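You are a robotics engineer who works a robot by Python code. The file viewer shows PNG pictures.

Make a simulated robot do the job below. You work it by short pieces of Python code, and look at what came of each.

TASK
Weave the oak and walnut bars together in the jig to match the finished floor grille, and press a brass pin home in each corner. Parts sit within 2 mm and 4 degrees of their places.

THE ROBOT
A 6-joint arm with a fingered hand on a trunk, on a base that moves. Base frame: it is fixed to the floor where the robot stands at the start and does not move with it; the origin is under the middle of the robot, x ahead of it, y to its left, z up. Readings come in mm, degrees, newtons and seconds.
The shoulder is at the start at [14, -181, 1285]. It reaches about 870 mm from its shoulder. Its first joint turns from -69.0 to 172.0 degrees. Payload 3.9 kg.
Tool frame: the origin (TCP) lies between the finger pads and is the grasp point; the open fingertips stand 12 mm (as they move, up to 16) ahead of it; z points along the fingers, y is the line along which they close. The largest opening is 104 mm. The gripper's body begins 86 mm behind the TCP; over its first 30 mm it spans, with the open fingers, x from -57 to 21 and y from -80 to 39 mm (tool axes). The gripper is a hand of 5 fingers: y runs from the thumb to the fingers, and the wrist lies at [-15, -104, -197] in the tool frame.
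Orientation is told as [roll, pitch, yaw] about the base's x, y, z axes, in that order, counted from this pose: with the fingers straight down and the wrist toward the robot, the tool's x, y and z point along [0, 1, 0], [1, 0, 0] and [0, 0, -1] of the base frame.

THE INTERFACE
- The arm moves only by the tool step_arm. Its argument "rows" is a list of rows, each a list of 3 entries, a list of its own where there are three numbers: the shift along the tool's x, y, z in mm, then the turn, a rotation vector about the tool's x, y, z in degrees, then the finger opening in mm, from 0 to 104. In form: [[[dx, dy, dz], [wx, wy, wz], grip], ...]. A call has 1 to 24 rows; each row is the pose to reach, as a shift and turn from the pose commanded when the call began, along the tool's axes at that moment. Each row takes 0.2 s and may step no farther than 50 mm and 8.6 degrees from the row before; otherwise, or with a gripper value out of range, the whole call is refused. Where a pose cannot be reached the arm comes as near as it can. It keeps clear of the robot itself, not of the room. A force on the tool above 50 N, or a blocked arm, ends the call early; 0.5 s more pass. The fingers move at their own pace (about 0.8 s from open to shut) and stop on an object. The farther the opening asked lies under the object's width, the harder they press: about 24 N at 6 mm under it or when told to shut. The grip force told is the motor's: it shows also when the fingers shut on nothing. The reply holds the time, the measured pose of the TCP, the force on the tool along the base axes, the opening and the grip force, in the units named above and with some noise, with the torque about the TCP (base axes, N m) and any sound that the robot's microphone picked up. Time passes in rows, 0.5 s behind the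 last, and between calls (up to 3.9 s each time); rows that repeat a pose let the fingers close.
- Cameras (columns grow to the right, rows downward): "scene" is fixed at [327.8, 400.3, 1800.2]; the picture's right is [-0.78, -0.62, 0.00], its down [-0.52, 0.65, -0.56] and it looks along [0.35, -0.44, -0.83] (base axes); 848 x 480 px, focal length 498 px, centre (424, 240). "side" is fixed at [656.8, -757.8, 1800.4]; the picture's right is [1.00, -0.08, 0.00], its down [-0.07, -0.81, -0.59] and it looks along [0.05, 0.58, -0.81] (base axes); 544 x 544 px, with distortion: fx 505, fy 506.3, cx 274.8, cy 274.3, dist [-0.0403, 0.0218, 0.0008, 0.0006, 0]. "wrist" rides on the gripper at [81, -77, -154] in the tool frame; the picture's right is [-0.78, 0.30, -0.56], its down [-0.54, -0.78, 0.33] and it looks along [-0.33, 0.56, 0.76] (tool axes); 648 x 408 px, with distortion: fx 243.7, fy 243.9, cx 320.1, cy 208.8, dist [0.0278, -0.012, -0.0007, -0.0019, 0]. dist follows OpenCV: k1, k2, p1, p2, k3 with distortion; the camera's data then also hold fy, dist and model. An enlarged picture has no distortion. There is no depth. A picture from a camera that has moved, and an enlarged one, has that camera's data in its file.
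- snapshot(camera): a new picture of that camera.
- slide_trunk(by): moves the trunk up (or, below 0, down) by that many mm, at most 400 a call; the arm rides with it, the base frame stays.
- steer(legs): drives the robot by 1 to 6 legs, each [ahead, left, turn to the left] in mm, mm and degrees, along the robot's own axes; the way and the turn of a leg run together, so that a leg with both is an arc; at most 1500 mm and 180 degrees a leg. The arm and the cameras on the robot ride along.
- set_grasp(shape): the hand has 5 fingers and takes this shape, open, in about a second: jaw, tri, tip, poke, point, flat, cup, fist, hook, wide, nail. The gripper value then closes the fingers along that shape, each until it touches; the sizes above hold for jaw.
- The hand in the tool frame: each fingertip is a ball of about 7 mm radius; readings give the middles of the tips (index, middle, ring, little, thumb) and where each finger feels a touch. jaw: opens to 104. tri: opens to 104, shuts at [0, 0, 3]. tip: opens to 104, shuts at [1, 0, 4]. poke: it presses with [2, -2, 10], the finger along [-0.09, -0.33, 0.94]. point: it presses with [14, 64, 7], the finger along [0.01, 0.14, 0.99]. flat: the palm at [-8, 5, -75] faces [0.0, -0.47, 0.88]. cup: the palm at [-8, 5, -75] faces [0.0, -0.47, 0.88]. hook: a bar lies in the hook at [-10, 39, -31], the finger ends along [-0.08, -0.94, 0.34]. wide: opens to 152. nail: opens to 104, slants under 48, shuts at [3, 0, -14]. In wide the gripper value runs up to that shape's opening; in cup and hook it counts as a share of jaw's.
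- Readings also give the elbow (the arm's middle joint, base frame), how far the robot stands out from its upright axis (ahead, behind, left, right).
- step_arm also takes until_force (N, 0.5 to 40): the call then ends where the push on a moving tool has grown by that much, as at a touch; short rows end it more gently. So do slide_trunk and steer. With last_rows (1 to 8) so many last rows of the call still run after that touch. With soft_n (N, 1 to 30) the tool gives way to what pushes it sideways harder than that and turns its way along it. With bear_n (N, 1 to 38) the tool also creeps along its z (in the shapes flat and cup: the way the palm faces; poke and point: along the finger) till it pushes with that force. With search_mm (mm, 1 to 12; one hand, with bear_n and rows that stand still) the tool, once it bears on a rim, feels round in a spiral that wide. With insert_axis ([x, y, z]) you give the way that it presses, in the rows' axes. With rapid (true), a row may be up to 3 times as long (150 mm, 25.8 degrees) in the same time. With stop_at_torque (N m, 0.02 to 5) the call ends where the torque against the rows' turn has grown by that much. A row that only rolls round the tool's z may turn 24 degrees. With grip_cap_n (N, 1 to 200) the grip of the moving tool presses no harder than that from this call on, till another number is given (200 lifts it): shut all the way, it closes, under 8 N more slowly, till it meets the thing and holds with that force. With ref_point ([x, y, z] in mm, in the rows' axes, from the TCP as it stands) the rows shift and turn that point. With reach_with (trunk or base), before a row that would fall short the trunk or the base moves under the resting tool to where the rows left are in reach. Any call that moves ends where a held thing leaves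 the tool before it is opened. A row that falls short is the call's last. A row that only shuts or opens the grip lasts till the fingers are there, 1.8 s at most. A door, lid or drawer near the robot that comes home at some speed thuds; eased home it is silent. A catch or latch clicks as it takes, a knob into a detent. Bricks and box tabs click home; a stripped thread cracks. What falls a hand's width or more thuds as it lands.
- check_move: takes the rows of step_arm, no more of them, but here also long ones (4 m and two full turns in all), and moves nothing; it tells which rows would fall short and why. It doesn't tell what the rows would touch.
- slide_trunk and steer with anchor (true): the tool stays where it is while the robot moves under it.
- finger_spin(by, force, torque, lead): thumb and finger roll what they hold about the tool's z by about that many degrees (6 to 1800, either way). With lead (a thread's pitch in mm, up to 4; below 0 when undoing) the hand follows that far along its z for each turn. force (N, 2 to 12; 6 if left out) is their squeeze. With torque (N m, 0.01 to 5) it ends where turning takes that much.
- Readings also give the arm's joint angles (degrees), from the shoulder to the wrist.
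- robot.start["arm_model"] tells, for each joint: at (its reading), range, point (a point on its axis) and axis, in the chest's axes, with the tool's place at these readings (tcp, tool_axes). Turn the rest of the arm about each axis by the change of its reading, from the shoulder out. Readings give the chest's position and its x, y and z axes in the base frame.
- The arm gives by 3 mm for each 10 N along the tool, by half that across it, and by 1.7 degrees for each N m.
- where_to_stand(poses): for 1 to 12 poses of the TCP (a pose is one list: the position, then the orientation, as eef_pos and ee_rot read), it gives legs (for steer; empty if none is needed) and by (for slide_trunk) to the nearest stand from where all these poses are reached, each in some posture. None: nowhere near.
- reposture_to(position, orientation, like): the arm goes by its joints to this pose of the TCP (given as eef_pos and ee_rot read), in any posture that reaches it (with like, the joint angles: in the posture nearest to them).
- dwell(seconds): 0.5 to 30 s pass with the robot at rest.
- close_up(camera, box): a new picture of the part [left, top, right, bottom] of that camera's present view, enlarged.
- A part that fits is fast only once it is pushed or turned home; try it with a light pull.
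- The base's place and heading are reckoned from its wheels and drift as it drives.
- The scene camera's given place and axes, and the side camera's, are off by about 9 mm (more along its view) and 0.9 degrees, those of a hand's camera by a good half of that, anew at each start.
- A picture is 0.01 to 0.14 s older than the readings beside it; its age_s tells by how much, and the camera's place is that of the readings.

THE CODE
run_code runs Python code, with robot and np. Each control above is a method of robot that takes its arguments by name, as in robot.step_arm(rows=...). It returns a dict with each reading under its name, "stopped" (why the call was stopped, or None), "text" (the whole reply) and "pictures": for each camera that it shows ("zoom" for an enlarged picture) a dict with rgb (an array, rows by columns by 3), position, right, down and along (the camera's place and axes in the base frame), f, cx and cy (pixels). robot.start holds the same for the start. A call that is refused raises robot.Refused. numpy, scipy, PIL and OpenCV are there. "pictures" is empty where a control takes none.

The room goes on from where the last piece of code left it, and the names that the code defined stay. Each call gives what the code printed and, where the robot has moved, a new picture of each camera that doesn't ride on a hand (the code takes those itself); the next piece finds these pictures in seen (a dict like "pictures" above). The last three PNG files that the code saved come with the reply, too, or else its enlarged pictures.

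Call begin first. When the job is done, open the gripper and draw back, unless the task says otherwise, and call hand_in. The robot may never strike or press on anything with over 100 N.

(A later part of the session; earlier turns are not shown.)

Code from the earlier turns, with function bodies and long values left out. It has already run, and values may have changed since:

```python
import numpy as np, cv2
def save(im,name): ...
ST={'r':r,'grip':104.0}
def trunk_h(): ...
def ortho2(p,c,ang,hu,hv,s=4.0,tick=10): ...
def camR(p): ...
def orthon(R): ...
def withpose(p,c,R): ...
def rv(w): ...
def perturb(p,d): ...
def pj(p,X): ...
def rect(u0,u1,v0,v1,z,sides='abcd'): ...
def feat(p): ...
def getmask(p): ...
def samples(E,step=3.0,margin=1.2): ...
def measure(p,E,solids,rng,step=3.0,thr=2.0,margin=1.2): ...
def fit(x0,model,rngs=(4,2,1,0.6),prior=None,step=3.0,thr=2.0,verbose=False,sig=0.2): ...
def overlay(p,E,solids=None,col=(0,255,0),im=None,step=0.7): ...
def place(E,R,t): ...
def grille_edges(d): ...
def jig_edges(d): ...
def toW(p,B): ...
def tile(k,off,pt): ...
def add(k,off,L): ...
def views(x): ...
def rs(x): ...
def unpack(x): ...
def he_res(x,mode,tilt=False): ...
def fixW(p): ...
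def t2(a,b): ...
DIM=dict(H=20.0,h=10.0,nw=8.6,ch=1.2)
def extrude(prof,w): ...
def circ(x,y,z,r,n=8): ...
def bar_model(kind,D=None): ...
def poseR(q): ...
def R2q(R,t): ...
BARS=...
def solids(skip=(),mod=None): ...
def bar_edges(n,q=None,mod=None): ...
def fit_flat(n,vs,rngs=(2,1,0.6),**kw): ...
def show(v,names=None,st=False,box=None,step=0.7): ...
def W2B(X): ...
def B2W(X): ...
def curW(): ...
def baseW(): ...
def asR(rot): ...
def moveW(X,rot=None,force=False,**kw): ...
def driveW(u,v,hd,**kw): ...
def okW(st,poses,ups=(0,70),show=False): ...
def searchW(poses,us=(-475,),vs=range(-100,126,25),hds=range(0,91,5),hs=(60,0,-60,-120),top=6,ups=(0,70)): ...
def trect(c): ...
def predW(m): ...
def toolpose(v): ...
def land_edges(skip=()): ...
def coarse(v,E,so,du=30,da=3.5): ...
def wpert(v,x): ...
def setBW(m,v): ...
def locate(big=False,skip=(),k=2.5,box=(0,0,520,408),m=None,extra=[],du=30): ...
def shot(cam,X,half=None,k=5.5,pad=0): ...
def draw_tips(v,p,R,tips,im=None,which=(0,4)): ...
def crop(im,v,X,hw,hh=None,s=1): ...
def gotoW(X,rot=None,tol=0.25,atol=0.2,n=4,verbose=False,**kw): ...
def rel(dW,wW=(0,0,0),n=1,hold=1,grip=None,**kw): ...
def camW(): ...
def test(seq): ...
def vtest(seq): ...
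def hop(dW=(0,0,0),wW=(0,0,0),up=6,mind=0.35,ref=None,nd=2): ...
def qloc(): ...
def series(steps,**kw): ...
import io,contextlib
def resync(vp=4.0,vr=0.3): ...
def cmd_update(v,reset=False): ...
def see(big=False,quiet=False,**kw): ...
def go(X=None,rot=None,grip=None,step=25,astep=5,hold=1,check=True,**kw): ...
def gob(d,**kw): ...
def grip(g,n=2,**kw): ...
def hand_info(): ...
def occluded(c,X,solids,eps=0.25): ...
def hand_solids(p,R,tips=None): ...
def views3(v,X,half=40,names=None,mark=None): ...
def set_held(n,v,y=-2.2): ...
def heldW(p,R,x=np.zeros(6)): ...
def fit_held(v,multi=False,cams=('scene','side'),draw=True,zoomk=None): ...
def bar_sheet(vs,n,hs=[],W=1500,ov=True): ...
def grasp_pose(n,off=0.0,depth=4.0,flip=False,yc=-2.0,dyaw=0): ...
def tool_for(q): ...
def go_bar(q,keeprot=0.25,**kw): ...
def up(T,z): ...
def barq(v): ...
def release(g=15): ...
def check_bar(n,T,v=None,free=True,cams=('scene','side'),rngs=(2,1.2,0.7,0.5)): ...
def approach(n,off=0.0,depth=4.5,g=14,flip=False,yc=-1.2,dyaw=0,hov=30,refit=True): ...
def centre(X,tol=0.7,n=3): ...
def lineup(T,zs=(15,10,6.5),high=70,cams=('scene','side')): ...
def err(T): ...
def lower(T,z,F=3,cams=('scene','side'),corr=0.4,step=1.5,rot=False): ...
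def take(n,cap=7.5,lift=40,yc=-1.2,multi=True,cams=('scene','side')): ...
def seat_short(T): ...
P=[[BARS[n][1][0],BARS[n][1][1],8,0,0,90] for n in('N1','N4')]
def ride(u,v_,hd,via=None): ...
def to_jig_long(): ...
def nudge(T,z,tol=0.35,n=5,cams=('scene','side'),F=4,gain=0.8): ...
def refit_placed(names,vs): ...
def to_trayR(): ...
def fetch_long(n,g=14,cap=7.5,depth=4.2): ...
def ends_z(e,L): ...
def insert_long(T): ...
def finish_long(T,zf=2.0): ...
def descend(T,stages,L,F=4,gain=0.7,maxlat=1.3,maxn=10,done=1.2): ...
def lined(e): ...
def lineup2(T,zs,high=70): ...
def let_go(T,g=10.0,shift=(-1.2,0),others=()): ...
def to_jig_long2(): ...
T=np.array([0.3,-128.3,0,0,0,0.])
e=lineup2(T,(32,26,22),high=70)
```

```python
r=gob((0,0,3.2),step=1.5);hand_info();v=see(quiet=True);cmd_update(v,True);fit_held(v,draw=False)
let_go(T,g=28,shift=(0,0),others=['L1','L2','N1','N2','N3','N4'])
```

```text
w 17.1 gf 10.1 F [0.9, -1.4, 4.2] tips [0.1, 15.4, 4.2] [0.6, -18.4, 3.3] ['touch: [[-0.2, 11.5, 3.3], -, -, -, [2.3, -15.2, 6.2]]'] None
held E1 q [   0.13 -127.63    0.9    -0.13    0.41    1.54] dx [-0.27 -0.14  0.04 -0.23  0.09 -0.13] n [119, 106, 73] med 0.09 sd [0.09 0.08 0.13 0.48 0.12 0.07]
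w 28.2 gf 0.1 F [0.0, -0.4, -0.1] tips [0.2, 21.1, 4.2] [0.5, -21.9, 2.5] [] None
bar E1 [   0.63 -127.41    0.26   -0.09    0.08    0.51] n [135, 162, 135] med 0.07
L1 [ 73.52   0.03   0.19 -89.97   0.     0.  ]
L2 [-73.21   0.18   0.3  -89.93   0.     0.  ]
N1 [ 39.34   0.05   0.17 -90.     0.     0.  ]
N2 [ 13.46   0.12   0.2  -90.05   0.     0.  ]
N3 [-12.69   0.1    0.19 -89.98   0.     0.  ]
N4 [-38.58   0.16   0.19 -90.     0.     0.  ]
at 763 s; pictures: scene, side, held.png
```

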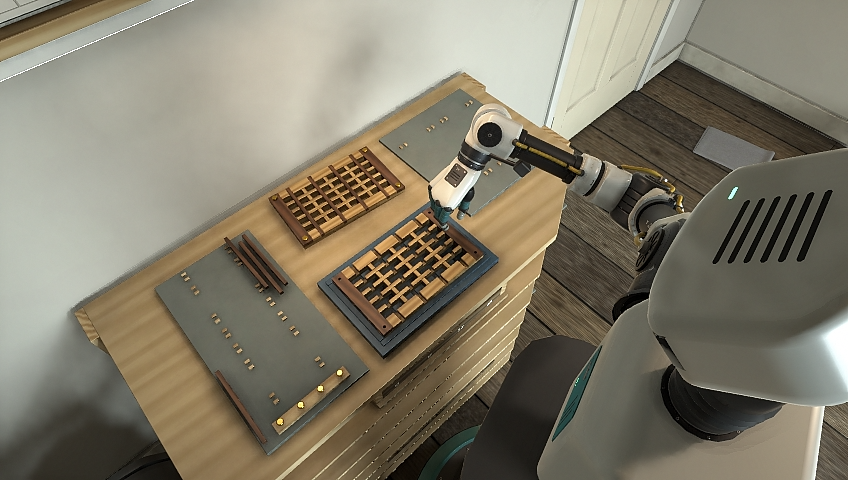

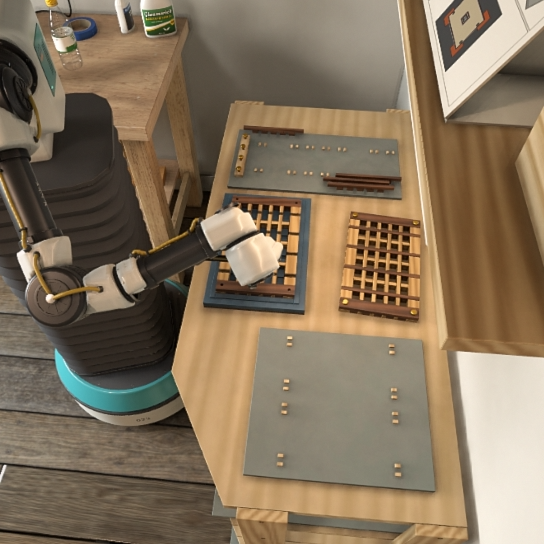

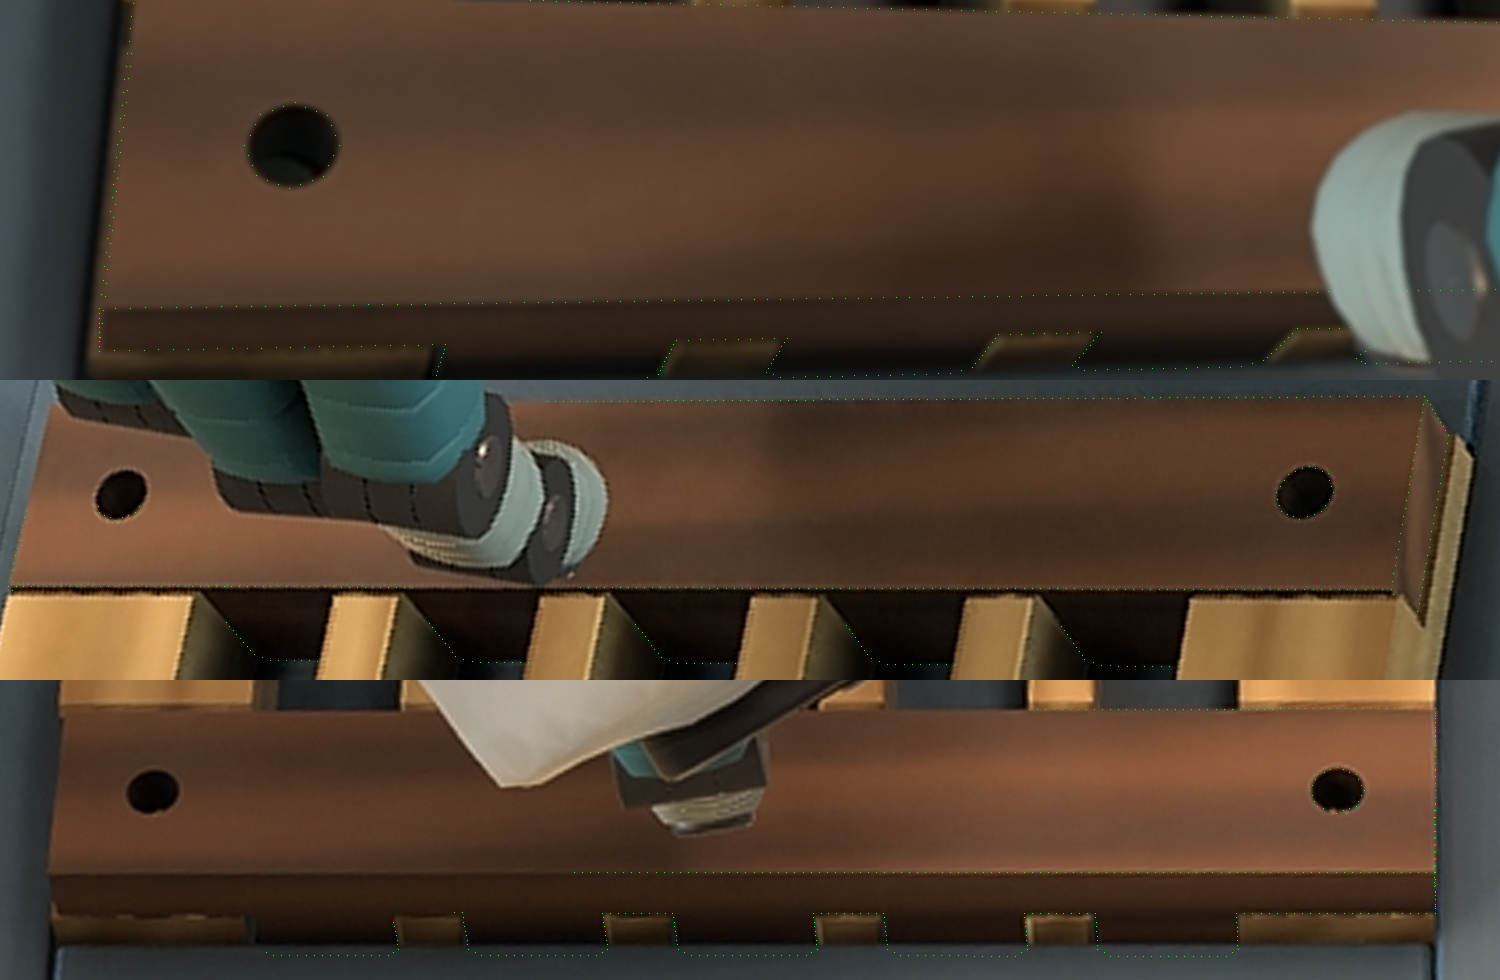

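```python
print(okW((-488,95,68,25),[[-8,418,8,0,0,90]],ups=(0,100),show=True))
gob((0,0,50));go([70,-110,120],[0,0,62],grip=14);v=ride(-488,95,45);v=ride(-488,95,68)
approach('WD',off=0,g=14,depth=4.0,yc=-0.8);centre(ST['X'])
take('WD',cap=7.5,yc=-0.8,cams=('scene','side'))
```

```text
[ -8. 418. 886.   0.   0.  90.] [  8.  28.   0. 102.  39. -72. -16.] 0.0 87 [-148.   46. 1024.]
[ -8. 418. 986.   0.   0.  90.] [ 13.  35.   0. 113.  45. -83.  -6.] 0.3 67 [-106.   49. 1054.]
21.116413427158363
base [241.1, 148.2, 31.7] None
w 12.9 gf 0.0 F [1.0, -0.5, -0.3] tips [-0.3, 14.1, 3.7] [-0.2, -15.6, 3.1] [] None
coarse [609.1  -1.2   1.5  -8. ] second [385.5  -1.   28.   -8. ]
tool [100.55 169.61 119.01] [ 0.13 -0.17 89.54] shift [-3.12  9.38  2.25] n 1543 med 0.14 tilt [-0.03 -0.07]
baseW [-488.67   96.53   44.74]
base [238.2, 143.7, 53.8] None
w 12.9 gf 0.0 F [0.1, 0.4, -0.4] tips [-0.3, 14.1, 3.7] [-0.2, -15.6, 3.1] [] None
coarse [211.9  -1.    3.   -7.5] second [152.6  -1.  -34.   -6. ]
tool [ 21.37 396.67 119.73] [  0.15  -0.08 113.07] shift [-4.88  7.81  0.71] n 279 med 0.18 tilt [-0.   -0.05]
baseW [-488.86   88.29   68.17]
refit [0.06 0.16 0.   0.16 0.   0.  ] 162 0.05
hover err [-0.22  0.34 14.6 ]
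w 12.9 gf 0.1 F [0.9, 0.0, 0.0] tips [-0.3, 14.1, 3.7] [-0.2, -15.6, 3.1] [] None
grasp err [-0.26  0.59 -1.34] [-0.01 -0.1  89.32]
centre [-0.51  0.55  0.02]
w 4.0 gf 7.2 F [0.4, 0.5, 0.6] tips [2.4, 6.8, 3.5] [0.4, -11.3, 2.6] ['touch: [[1.1, 2.0, 3.9], -, -, -, [-0.4, -4.3, 2.7]]'] None
w 3.9 gf 7.9 F [-0.1, -0.5, -0.1] tips [2.4, 6.8, 3.5] [0.4, -11.3, 2.6] ['touch: [[1.6, 3.2, 3.5], -, -, -, [1.0, -5.7, 2.3]]'] None
w 4.0 gf 8.0 F [-0.5, -0.4, 0.5] tips [2.4, 6.8, 3.5] [0.8, -11.6, 3.3] ['touch: [[1.9, 3.1, 3.9], -, -, -, [0.9, -4.7, 2.7]]'] None
held WD q [ -8.54 417.65  30.95   0.73   1.24  -2.41] dx [ 0.76 -1.3  -0.55  2.42  1.19 -1.15] n [115, 119, 126] med 0.14 sd [0.09 0.13 0.18 0.6  0.18 0.15]
in hand [ 0.97 -2.72 17.62  1.46  1.25 -2.5 ]
at 787 s; pictures: scene, side, held.png
```

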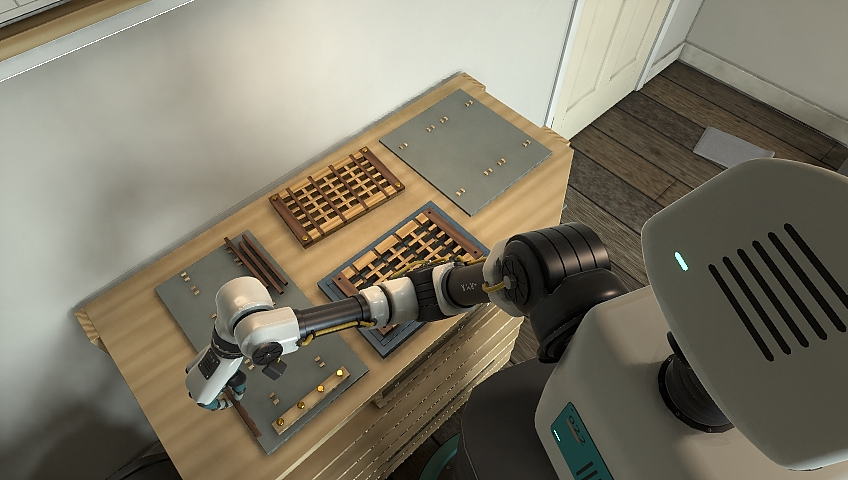

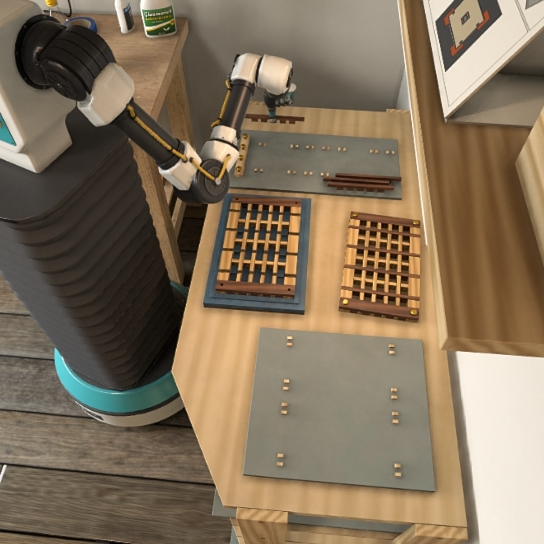

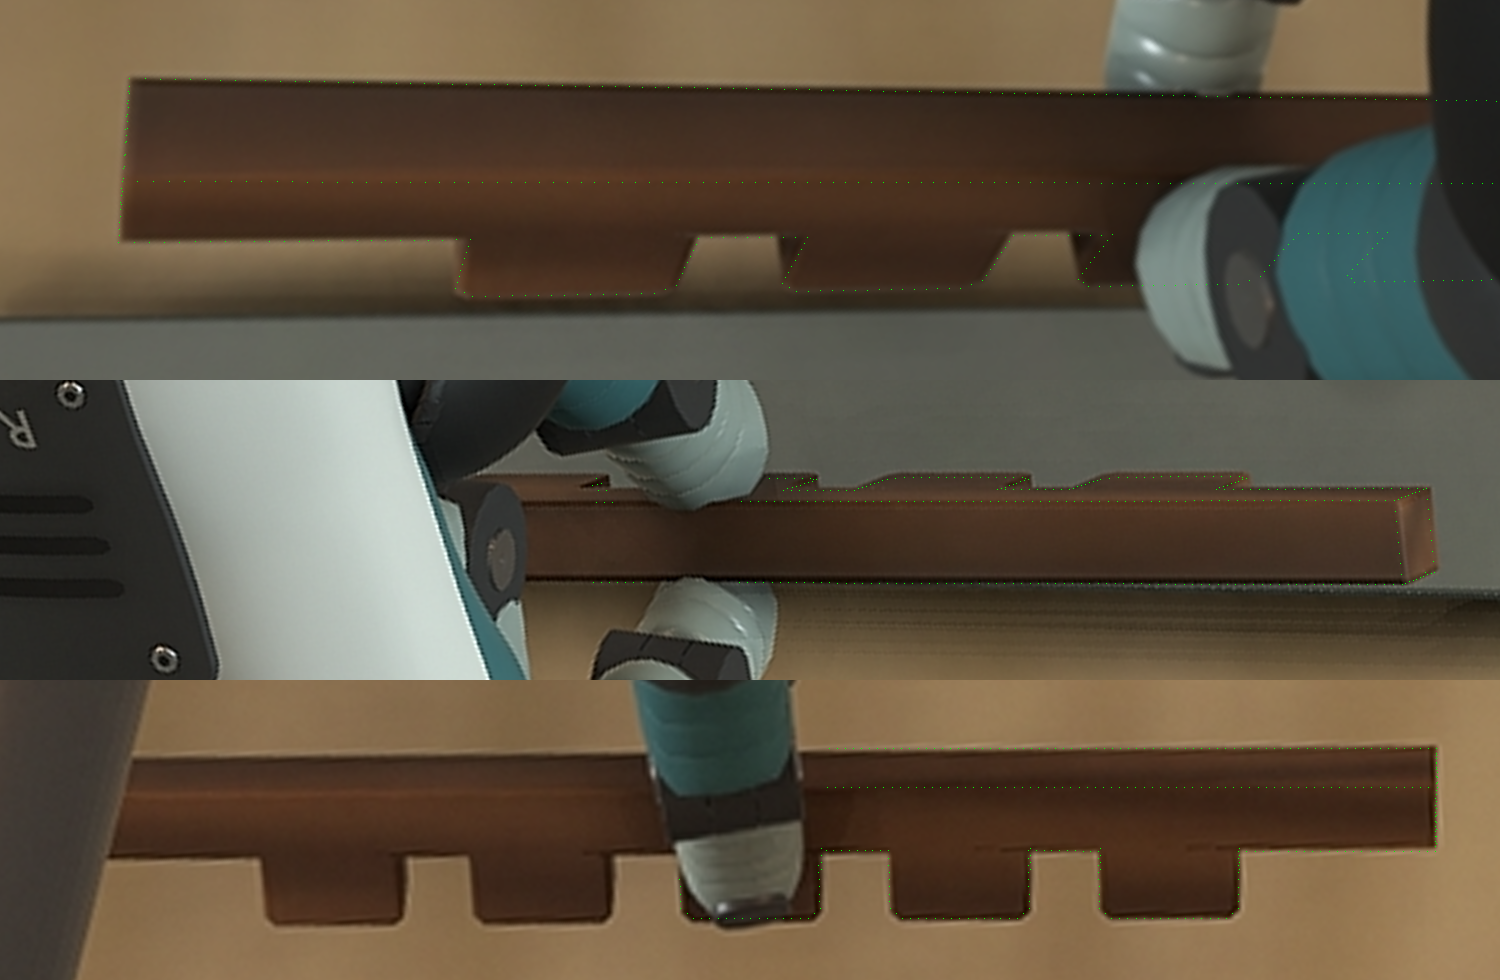

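```python
gob((0,0,60));go([60,380,120],[0,0,100]);v=ride(-488,95,30)
T=np.array([0.3,90.05,0,0,0,0.]);e=lineup2(T,(32,26,22),high=70)
if lined(e): print(descend(T,[14,11,6.2],85,gain=0.45,done=7.4));hand_info()
```

```text
base [239.6, 149.3, 17.8] None
w 4.4 gf 7.7 F [-1.2, 0.2, 0.6] tips [1.4, 6.7, 4.4] [1.4, -10.2, 1.9] ['touch: [[1.8, 2.8, 3.8], -, -, -, [1.5, -5.7, 2.7]]'] None
coarse [841.6   1.5   3.   11.5] second [532.   1.  28.  12.]
tool [122.47 -12.96 120.32] [ 0.06  0.04 61.9 ] shift [ -2.15 -13.77  -1.35] n 3415 med 0.15 tilt [-0.05 -0.02]
baseW [-490.36   97.16   30.5 ]
lined up [-0.37  0.24 21.66  0.22  0.31 -0.35]
aim 14 err [ 0.48 -1.06 14.57  0.19  0.57 -0.34] F [0.3, 0.1, -0.1] None
aim 11 err [ 0.53 -0.73 10.1   0.04 -0.21 -0.71] F [-0.9, -0.4, 0.5] None
aim 6.2 err [-0.31  0.24  6.07 -0.12 -0.8   1.54] F [0.5, 0.2, 0.0] None
True
w 3.2 gf 7.5 F [0.6, 0.1, 0.5] tips [1.2, 6.9, 4.0] [0.7, -10.4, 3.5] ['touch: [[1.0, 3.5, 3.7], -, -, -, [0.6, -6.7, 2.7]]'] None
at 809 s; pictures: scene, side, held.png
```

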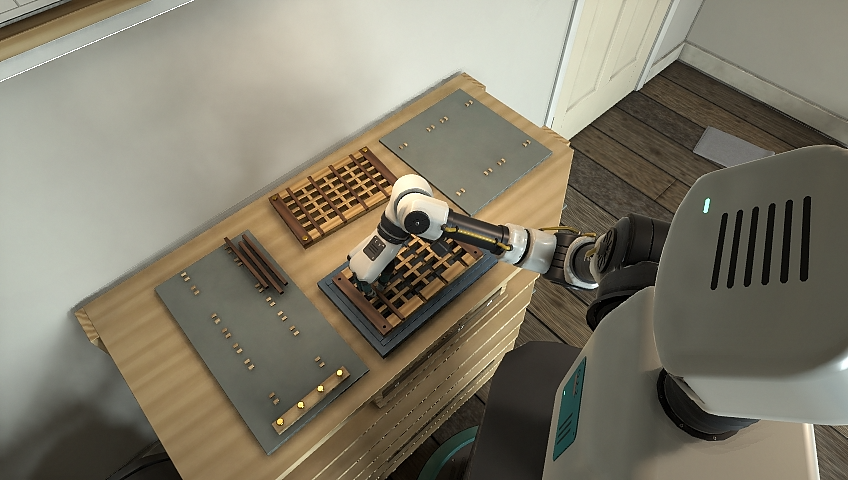

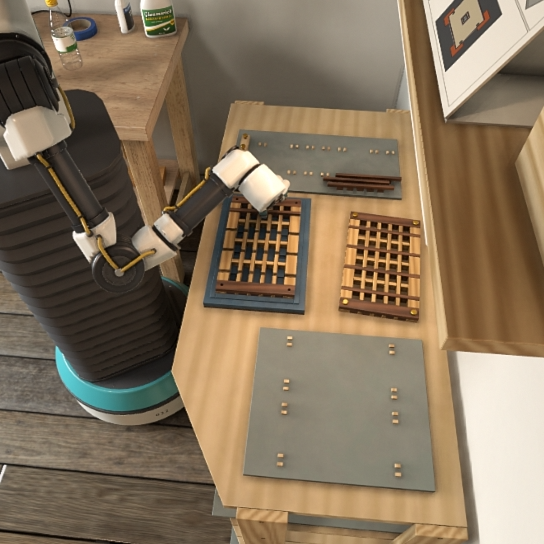

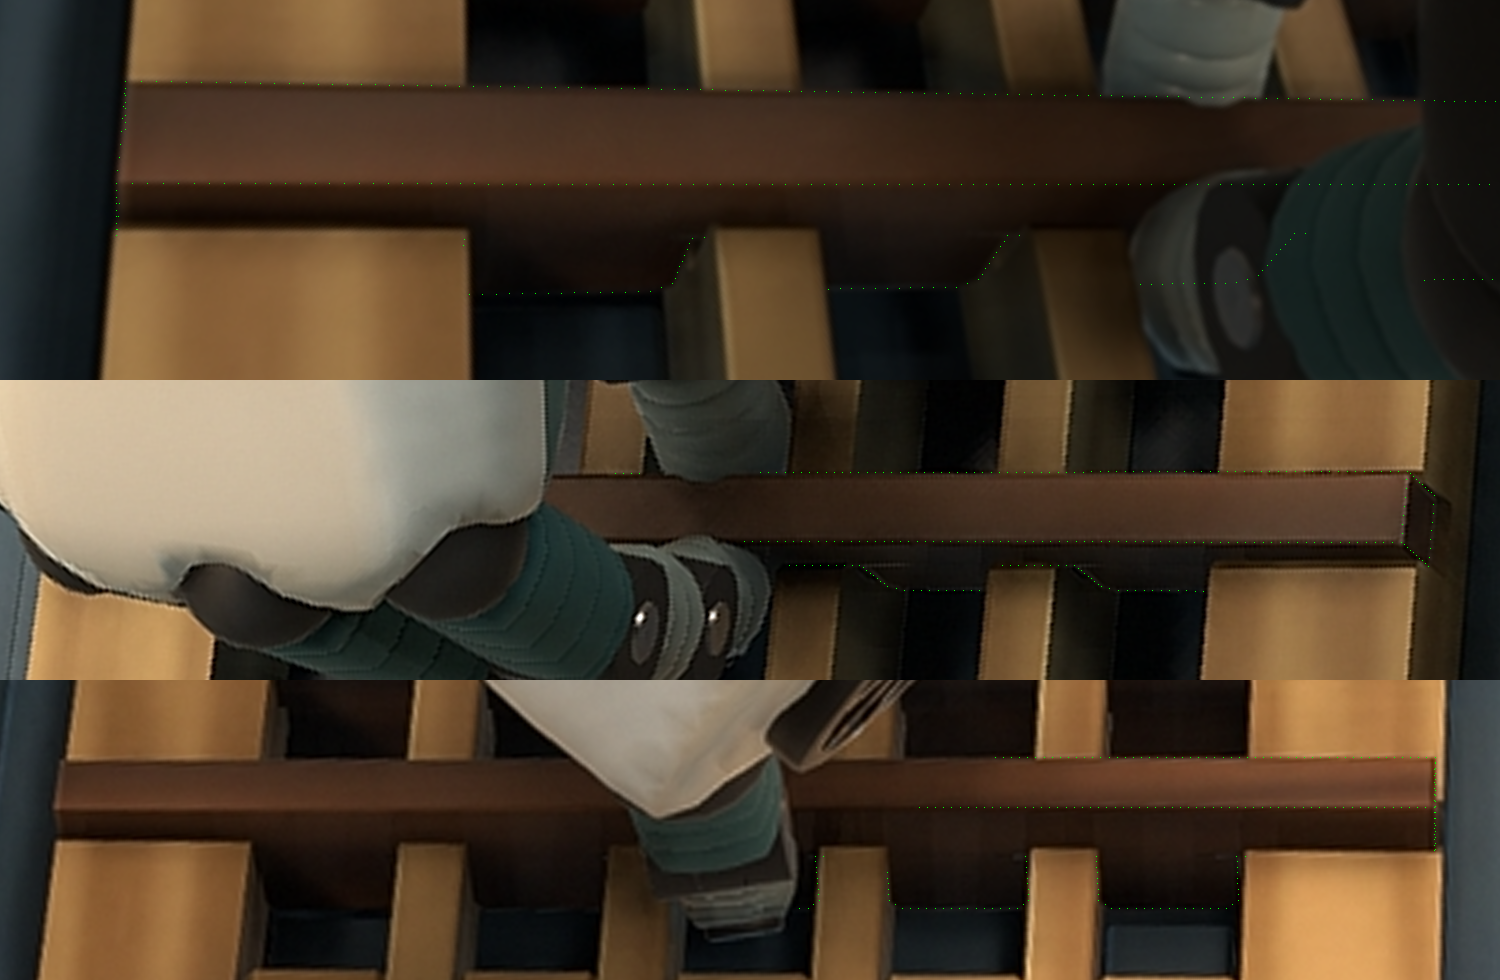

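```python
def descend(T,stages,L,F=4,gain=0.45,maxlat=1.3,maxn=8,done=1.2):
    e=err(T);k=0
    for it in range(maxn):
        z_=stages[k];r=gob((-gain*e[0],-gain*e[1],z_-e[2]),step=1.5,until_force=F)
        v=see(quiet=True)
        with contextlib.redirect_stdout(io.StringIO()): fit_held(v)
        e=err(T);print('aim',z_,'err',e,'F',r['force'],r['stopped'])
        if np.abs(e[:2]).max()>maxlat+0.7 or abs(e[4])>3.5 or abs(e[3])>1.5 or abs(e[5])>5: return False
        if k==len(stages)-1 and ends_z(e,L)<done: return True
        if r['stopped'] or r['force'][2]>3.2: return False
        if abs(e[2]-z_)<1.4 and k<len(stages)-1: k+=1
    return False
if descend(T,[2.7,-0.1],85,maxn=4,done=1.6): let_go(T,g=11,shift=(0,0),others=['L1','L2','E1','E2'])
hand_info()
```

```text
aim 2.7 err [ 0.42  0.21  2.47 -0.28 -0.32  1.34] F [-0.1, 0.3, -0.2] None
aim -0.1 err [ 0.38 -0.11  0.91 -0.03 -0.26  0.38] F [1.1, 0.3, 0.2] None
w 9.5 gf 0.1 F [0.5, 0.0, -0.1] tips [1.2, 13.4, 3.9] [0.3, -13.5, 2.5] [] None
bar WD [ 0.73 90.22  0.26 -0.05  0.01  0.68] n [101, 114, 137] med 0.09
L1 [ 73.6   -0.06   0.09 -90.02   0.     0.  ]
L2 [-73.15   0.1    0.16 -90.     0.     0.  ]
E1 [   0.63 -127.41    0.26   -0.09    0.      0.  ]
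E2 [  0.51 127.85   0.14   0.03   0.     0.  ]
w 9.5 gf 0.0 F [-0.7, 0.3, -0.4] tips [1.2, 13.4, 3.9] [0.3, -13.5, 2.5] [] None
at 818 s; pictures: scene, side, held.png
```

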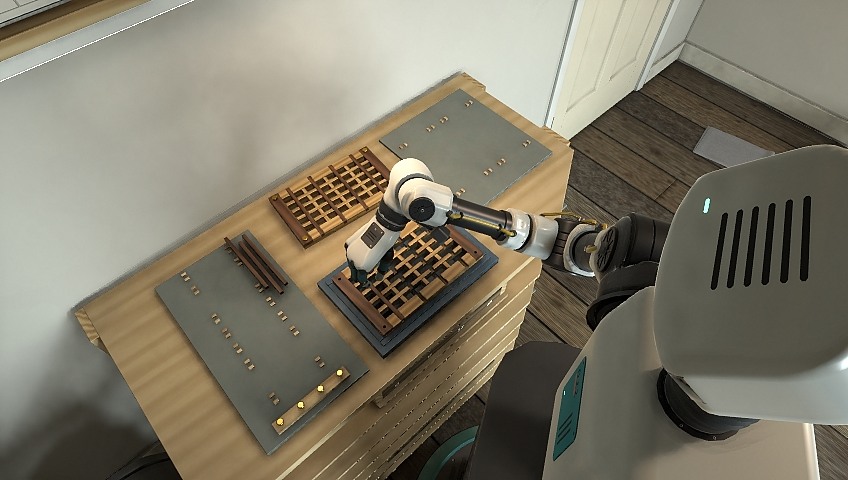

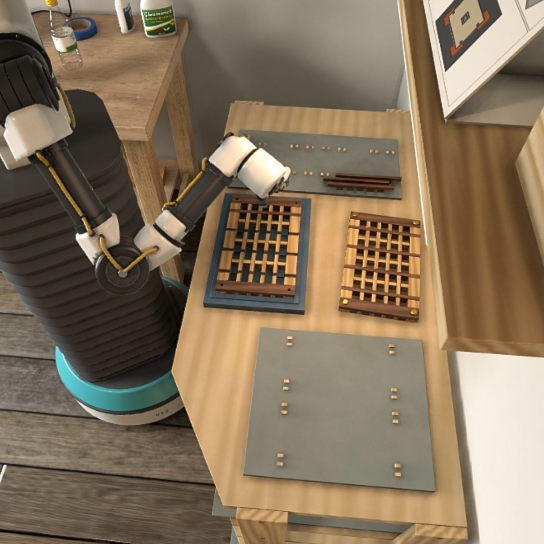

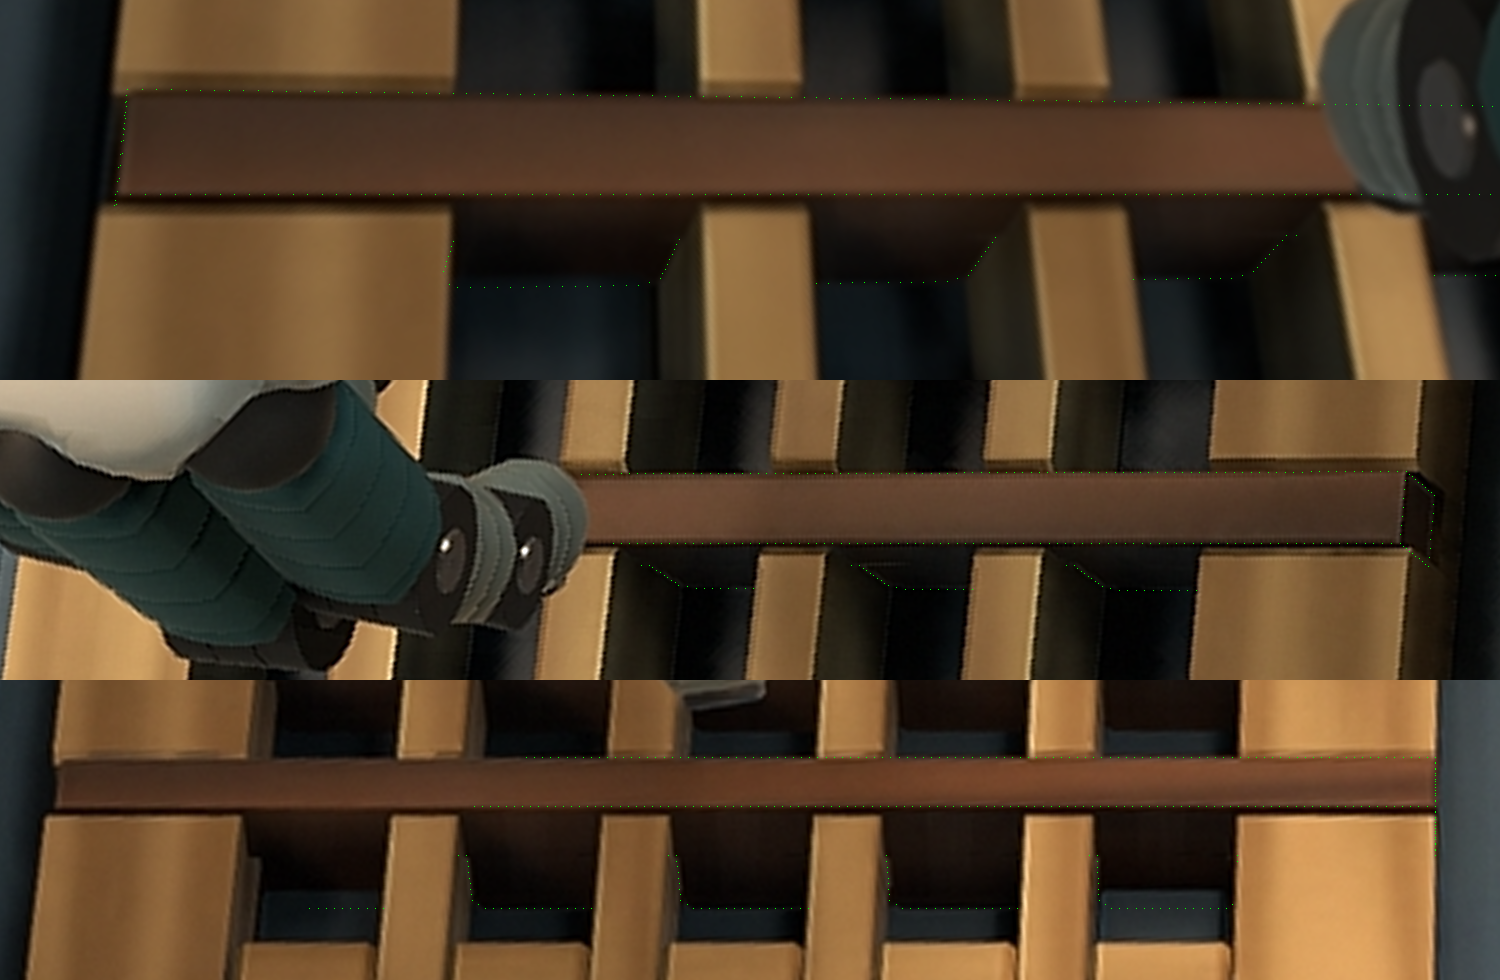

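```python
import inspect
import types
fs=[k for k,v_ in globals().items() if isinstance(v_,types.FunctionType) and v_.__module__ in (None,'__main__',go.__module__)]
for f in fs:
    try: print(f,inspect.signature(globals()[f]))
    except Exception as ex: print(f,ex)
for k in BARS: print(k,BARS[k][0],np.round(BARS[k][1],2))
print(baseW())
```

```text
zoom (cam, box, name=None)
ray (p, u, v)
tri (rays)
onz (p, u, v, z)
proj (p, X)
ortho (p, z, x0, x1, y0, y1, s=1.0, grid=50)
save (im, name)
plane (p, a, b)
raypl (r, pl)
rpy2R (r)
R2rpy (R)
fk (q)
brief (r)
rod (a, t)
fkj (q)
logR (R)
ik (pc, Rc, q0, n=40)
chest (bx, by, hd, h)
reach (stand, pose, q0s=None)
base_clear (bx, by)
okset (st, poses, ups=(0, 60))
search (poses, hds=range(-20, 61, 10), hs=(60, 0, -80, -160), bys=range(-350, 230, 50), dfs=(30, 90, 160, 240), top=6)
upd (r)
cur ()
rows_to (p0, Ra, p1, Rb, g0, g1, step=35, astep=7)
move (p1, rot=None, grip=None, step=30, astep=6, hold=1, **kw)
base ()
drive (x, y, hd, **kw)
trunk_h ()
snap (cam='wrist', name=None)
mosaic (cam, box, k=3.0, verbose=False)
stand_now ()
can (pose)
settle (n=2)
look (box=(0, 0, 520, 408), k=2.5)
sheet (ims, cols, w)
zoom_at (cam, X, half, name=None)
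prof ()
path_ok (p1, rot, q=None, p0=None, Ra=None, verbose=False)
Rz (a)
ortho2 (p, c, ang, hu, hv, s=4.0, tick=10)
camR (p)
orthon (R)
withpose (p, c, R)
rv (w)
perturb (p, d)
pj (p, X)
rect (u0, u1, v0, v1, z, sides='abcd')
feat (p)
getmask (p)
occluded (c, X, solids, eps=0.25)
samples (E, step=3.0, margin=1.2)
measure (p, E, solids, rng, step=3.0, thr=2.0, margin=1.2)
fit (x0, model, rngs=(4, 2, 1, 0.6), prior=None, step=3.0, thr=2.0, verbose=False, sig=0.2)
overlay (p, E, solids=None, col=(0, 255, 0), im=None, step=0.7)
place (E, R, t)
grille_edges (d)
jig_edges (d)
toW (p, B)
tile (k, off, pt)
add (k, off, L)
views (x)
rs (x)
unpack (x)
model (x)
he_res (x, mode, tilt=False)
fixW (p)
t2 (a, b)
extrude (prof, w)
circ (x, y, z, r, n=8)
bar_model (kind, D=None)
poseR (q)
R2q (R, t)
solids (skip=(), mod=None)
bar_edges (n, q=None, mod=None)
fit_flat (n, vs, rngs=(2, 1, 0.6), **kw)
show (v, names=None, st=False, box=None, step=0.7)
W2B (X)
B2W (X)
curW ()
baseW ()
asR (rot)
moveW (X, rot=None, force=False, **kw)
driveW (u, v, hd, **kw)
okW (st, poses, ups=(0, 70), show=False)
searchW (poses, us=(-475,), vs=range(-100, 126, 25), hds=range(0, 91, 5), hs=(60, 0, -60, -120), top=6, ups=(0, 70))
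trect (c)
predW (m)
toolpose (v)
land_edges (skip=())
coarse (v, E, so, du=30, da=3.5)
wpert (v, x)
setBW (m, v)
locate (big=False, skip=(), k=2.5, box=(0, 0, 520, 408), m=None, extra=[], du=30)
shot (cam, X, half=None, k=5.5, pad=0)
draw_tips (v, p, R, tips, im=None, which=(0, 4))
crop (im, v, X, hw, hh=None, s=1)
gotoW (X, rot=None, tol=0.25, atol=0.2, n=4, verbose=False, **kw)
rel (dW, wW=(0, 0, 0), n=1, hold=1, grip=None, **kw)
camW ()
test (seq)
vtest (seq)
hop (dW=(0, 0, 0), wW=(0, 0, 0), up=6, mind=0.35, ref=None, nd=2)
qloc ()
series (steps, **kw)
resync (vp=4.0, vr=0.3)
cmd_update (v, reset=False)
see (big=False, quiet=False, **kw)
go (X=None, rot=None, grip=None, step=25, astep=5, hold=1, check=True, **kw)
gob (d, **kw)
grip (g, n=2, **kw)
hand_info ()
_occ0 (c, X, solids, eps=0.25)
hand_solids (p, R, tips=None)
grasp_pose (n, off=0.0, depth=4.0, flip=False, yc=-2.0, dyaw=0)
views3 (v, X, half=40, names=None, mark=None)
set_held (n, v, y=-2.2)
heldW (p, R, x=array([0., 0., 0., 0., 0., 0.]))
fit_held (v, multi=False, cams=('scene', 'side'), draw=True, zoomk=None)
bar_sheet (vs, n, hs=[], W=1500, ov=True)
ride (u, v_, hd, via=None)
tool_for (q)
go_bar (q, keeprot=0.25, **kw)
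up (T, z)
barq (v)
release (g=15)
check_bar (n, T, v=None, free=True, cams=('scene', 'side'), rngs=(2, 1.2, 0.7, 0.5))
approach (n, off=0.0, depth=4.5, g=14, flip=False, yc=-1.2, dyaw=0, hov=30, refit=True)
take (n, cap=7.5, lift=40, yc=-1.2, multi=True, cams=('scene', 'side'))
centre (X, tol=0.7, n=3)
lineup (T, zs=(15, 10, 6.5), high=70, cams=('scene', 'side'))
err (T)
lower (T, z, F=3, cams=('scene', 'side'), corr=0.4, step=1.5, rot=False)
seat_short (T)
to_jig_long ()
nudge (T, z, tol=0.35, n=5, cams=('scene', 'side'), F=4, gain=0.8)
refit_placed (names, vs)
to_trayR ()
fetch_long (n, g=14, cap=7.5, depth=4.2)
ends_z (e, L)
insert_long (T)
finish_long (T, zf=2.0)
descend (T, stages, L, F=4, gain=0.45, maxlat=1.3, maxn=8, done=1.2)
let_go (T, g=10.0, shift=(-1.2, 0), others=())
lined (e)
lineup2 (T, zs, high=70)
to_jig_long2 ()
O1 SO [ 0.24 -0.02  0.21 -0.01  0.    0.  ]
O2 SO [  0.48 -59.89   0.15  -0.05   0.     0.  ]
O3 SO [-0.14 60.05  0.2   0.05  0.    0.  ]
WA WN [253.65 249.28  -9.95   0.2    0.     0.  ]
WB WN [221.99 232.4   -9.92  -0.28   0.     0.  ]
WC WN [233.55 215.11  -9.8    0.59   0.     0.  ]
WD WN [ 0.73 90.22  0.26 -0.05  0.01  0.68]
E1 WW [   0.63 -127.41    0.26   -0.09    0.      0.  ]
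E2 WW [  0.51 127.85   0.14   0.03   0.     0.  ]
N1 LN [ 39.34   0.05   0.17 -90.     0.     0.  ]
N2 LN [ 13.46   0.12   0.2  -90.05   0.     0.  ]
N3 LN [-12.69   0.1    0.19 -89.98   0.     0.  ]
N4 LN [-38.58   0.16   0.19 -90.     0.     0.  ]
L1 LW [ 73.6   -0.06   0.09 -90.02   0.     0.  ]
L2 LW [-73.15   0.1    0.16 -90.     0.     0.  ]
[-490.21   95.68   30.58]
at 818 s; pictures: none, as the robot has not moved
```

```python
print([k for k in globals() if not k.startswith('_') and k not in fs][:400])
a=shot('scene',np.array([[-120,190,-10],[380,190,-10],[-120,430,-10],[380,430,-10.]]),k=4)
print(type(a), a.keys() if isinstance(a,dict) else len(a))
im=a['rgb'];print(im.shape);save(im,'a.png')
b=shot('side',np.array([[-120,190,-10],[380,190,-10],[-120,430,-10],[380,430,-10.]]),k=4)
save(b['rgb'],'b.png');print(b['rgb'].shape)
```

```text
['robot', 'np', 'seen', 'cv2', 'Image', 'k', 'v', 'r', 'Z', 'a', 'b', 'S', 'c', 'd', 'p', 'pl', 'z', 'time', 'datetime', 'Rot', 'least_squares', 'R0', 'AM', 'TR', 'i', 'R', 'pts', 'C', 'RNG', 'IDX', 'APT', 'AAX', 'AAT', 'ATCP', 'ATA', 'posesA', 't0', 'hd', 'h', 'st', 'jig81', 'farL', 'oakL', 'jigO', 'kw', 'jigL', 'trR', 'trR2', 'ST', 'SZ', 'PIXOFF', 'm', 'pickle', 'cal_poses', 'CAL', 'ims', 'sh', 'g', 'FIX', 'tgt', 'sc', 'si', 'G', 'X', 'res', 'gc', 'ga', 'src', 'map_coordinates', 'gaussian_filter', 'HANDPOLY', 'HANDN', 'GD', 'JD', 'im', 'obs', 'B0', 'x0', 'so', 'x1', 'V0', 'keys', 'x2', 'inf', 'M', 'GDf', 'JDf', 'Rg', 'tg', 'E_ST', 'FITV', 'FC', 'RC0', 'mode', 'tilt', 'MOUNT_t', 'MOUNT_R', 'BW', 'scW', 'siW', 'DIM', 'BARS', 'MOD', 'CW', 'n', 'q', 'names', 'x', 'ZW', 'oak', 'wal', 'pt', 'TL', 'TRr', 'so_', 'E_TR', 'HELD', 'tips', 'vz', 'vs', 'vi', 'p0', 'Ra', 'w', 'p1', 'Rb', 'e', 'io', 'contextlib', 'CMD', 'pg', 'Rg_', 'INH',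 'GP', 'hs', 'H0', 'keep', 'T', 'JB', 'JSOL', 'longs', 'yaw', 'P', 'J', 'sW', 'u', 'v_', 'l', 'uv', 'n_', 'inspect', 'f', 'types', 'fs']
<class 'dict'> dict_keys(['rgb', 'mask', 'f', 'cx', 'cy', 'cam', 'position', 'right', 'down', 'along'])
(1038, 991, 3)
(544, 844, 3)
at 818 s; pictures: a.png.png, b.png.png
```

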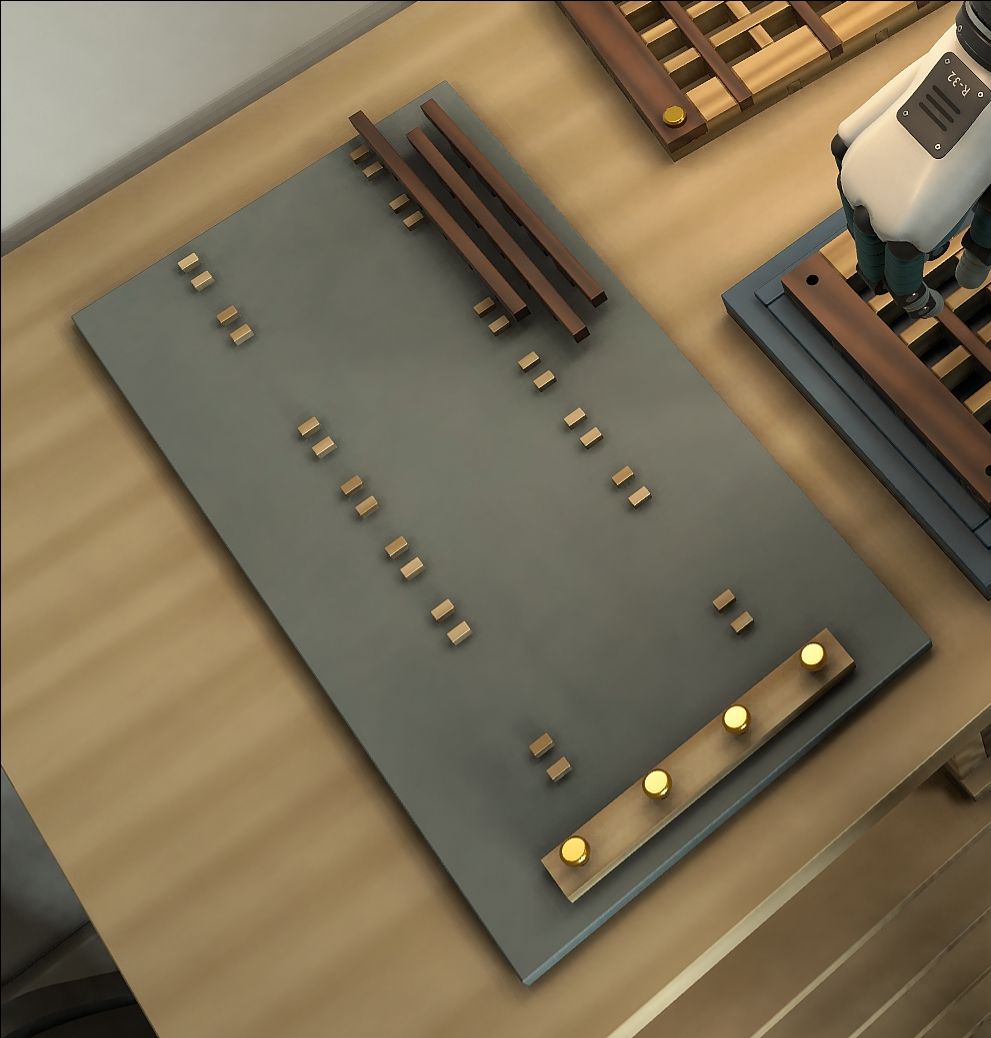

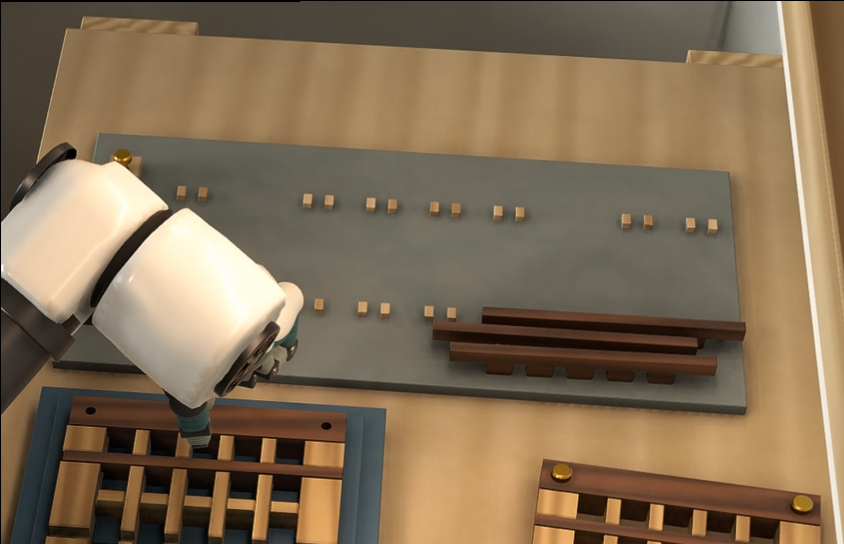

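```python
print(DIM)
scT=a
o=ortho2(a,np.array([120,300,-4.0]),0,250,120,s=3.0,tick=20)
print(type(o)); save(o,'a')
print(P if 'P' in globals() else None)
import dis
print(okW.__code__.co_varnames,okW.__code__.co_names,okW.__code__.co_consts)
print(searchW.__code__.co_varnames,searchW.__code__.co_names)
```

```text
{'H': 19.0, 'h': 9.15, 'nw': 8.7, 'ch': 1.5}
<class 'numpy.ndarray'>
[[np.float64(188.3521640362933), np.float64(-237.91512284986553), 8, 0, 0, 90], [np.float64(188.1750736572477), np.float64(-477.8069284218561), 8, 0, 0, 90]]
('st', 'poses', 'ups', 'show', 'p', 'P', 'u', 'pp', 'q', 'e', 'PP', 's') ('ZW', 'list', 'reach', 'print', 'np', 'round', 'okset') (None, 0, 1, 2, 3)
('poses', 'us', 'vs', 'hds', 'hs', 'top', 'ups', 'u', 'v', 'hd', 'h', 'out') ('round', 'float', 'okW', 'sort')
at 818 s; pictures: a.png
```

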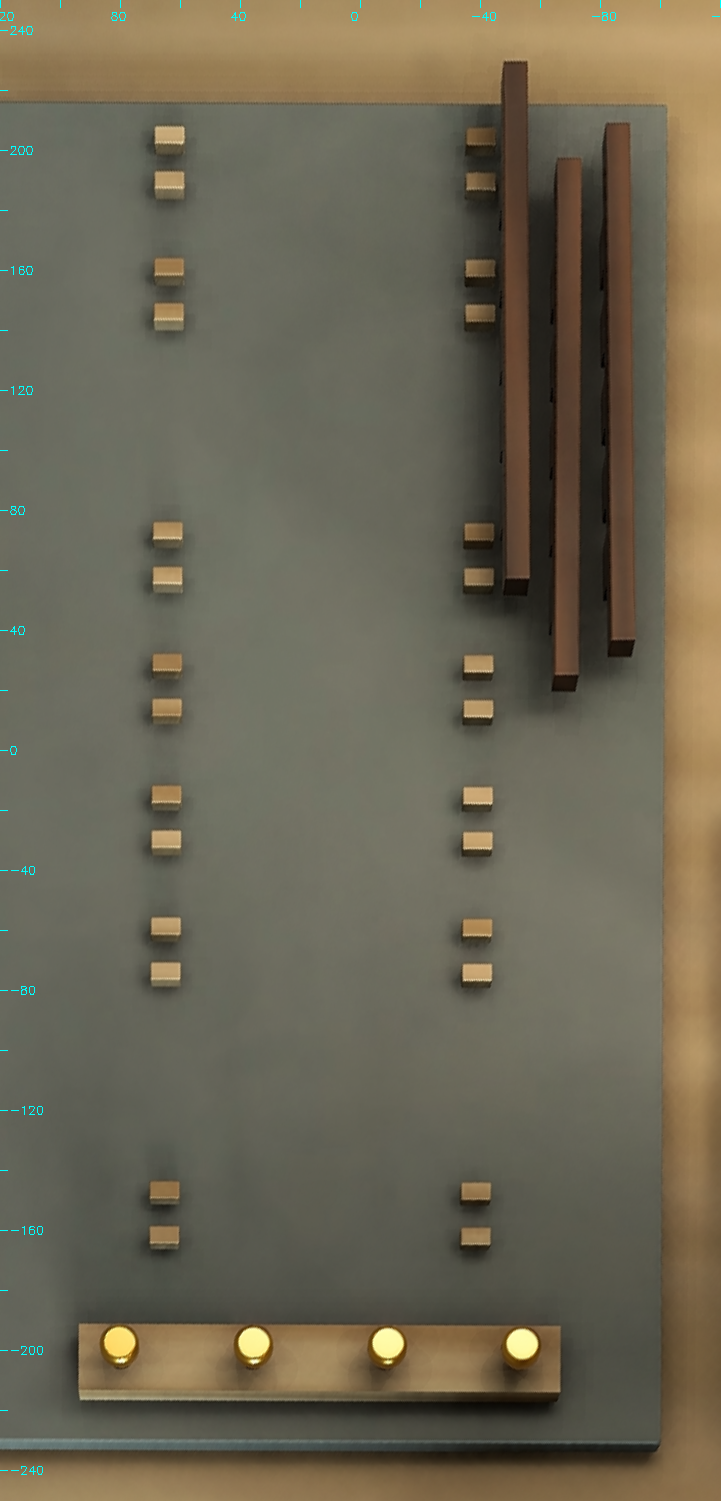

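```python
print(P)
PD=[[187,232,19,0,0,90],[100,232,19,0,0,90],[22,232,19,0,0,90],[57,232,8,0,0,90]]
print(searchW(PD,us=(-485,),vs=range(0,101,25),hds=range(40,76,5),hs=(20,-40,-100),top=8))
PC=[[233.5,215,8,0,0,90]]
print(searchW(PC,us=(-485,),vs=range(0,101,25),hds=range(40,76,5),hs=(20,-40,-100),top=8))
PA=[[253.6,249.3,8,0,0,90]]
print(searchW(PA,us=(-485,),vs=range(0,101,25),hds=range(40,76,5),hs=(20,-40,-100),top=8))
```

```text
[[np.float64(188.3521640362933), np.float64(-237.91512284986553), 8, 0, 0, 90], [np.float64(188.1750736572477), np.float64(-477.8069284218561), 8, 0, 0, 90]]
[(25.3, -485, 25, 60, 20), (24.4, -485, 100, 50, 20), (24.4, -485, 50, 55, 20), (23.9, -485, 0, 60, 20), (23.2, -485, 75, 55, 20), (21.1, -485, 75, 50, 20), (20.8, -485, 25, 55, 20), (19.8, -485, 0, 65, 20)]
[(25.2, -485, 100, 55, -40), (25.1, -485, 75, 55, -40), (24.8, -485, 50, 60, -40), (24.5, -485, 25, 60, -40), (24.3, -485, 50, 55, -40), (23.7, -485, 100, 50, -40), (23.6, -485, 0, 65, -40), (23.3, -485, 75, 50, -40)]
[(22.9, -485, 75, 60, -100), (22.2, -485, 50, 60, -100), (21.7, -485, 25, 60, -100), (21.6, -485, 100, 60, -100), (21.6, -485, 25, 65, -100), (21.1, -485, 0, 65, -100), (20.3, -485, 50, 65, -100), (19.9, -485, 100, 60, -40)]
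at 818 s; pictures: none, as the robot has not moved
```

```python
for hd in (50,55,60):
  for h in (20,-10,-40,-70):
    s=(-488,95,hd,h);print(s,[np.round(okW(s,p_),1) for p_ in (PD,PC,PA)])
for hd in (15,20,24,28):
  for h in (20,-40):
    s=(-488,95,hd,h);print(s,[np.round(okW(s,[[0,vv,18,0,0,90]]),1) for vv in (30,-30,-90)])
okW((-488,95,58,-40),PA,show=True);print(trunk_h(),curW())
```

```text
(-488, 95, 50, 20) [np.float64(24.6), np.float64(10.6), np.int64(-1)]
(-488, 95, 50, -10) [np.float64(20.5), np.float64(18.7), np.int64(-1)]
(-488, 95, 50, -40) [np.float64(17.4), np.float64(23.3), np.float64(6.5)]
(-488, 95, 50, -70) [np.float64(14.9), np.float64(20.4), np.float64(16.1)]
(-488, 95, 55, 20) [np.float64(16.3), np.float64(17.7), np.int64(-1)]
(-488, 95, 55, -10) [np.float64(3.4), np.float64(21.8), np.float64(4.8)]
(-488, 95, 55, -40) [np.int64(-1), np.float64(24.5), np.float64(15.9)]
(-488, 95, 55, -70) [np.int64(-1), np.float64(25.3), np.float64(19.9)]
(-488, 95, 60, 20) [np.int64(-1), np.float64(20.1), np.float64(0.5)]
(-488, 95, 60, -10) [np.int64(-1), np.float64(22.2), np.float64(14.4)]
(-488, 95, 60, -40) [np.int64(-1), np.float64(21.1), np.float64(18.7)]
(-488, 95, 60, -70) [np.int64(-1), np.float64(19.4), np.float64(21.3)]
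(-488, 95, 15, 20) [np.float64(4.9), np.float64(11.3), np.float64(18.5)]
(-488, 95, 15, -40) [np.float64(0.1), np.float64(8.4), np.float64(17.8)]
(-488, 95, 20, 20) [np.float64(12.2), np.float64(22.2), np.float64(25.5)]
(-488, 95, 20, -40) [np.float64(6.5), np.float64(17.1), np.float64(17.5)]
(-488, 95, 24, 20) [np.float64(20.6), np.float64(25.6), np.float64(14.3)]
(-488, 95, 24, -40) [np.float64(11.9), np.float64(17.2), np.int64(-1)]
(-488, 95, 28, 20) [np.float64(25.4), np.float64(14.4), np.int64(-1)]
(-488, 95, 28, -40) [np.float64(19.7), np.int64(-1), np.int64(-1)]
[254. 249. 886.   0.   0.  90.] [ 44.  45.   0.  49.  64. -80. -60.] 0.0 36 [ -32.   48. 1091.]
[254. 249. 956.   0.   0.  90.] [ 45.  48.   0.  59.  66. -87. -52.] 0.0 44 [ -24.   34. 1105.]
23.0 (array([ 0.6 , 90.91, 64.21]), array([[-1.  ,  0.03,  0.01],
       [ 0.03,  1.  ,  0.07],
       [-0.  ,  0.07, -1.  ]]))
at 818 s; pictures: none, as the robot has not moved
```

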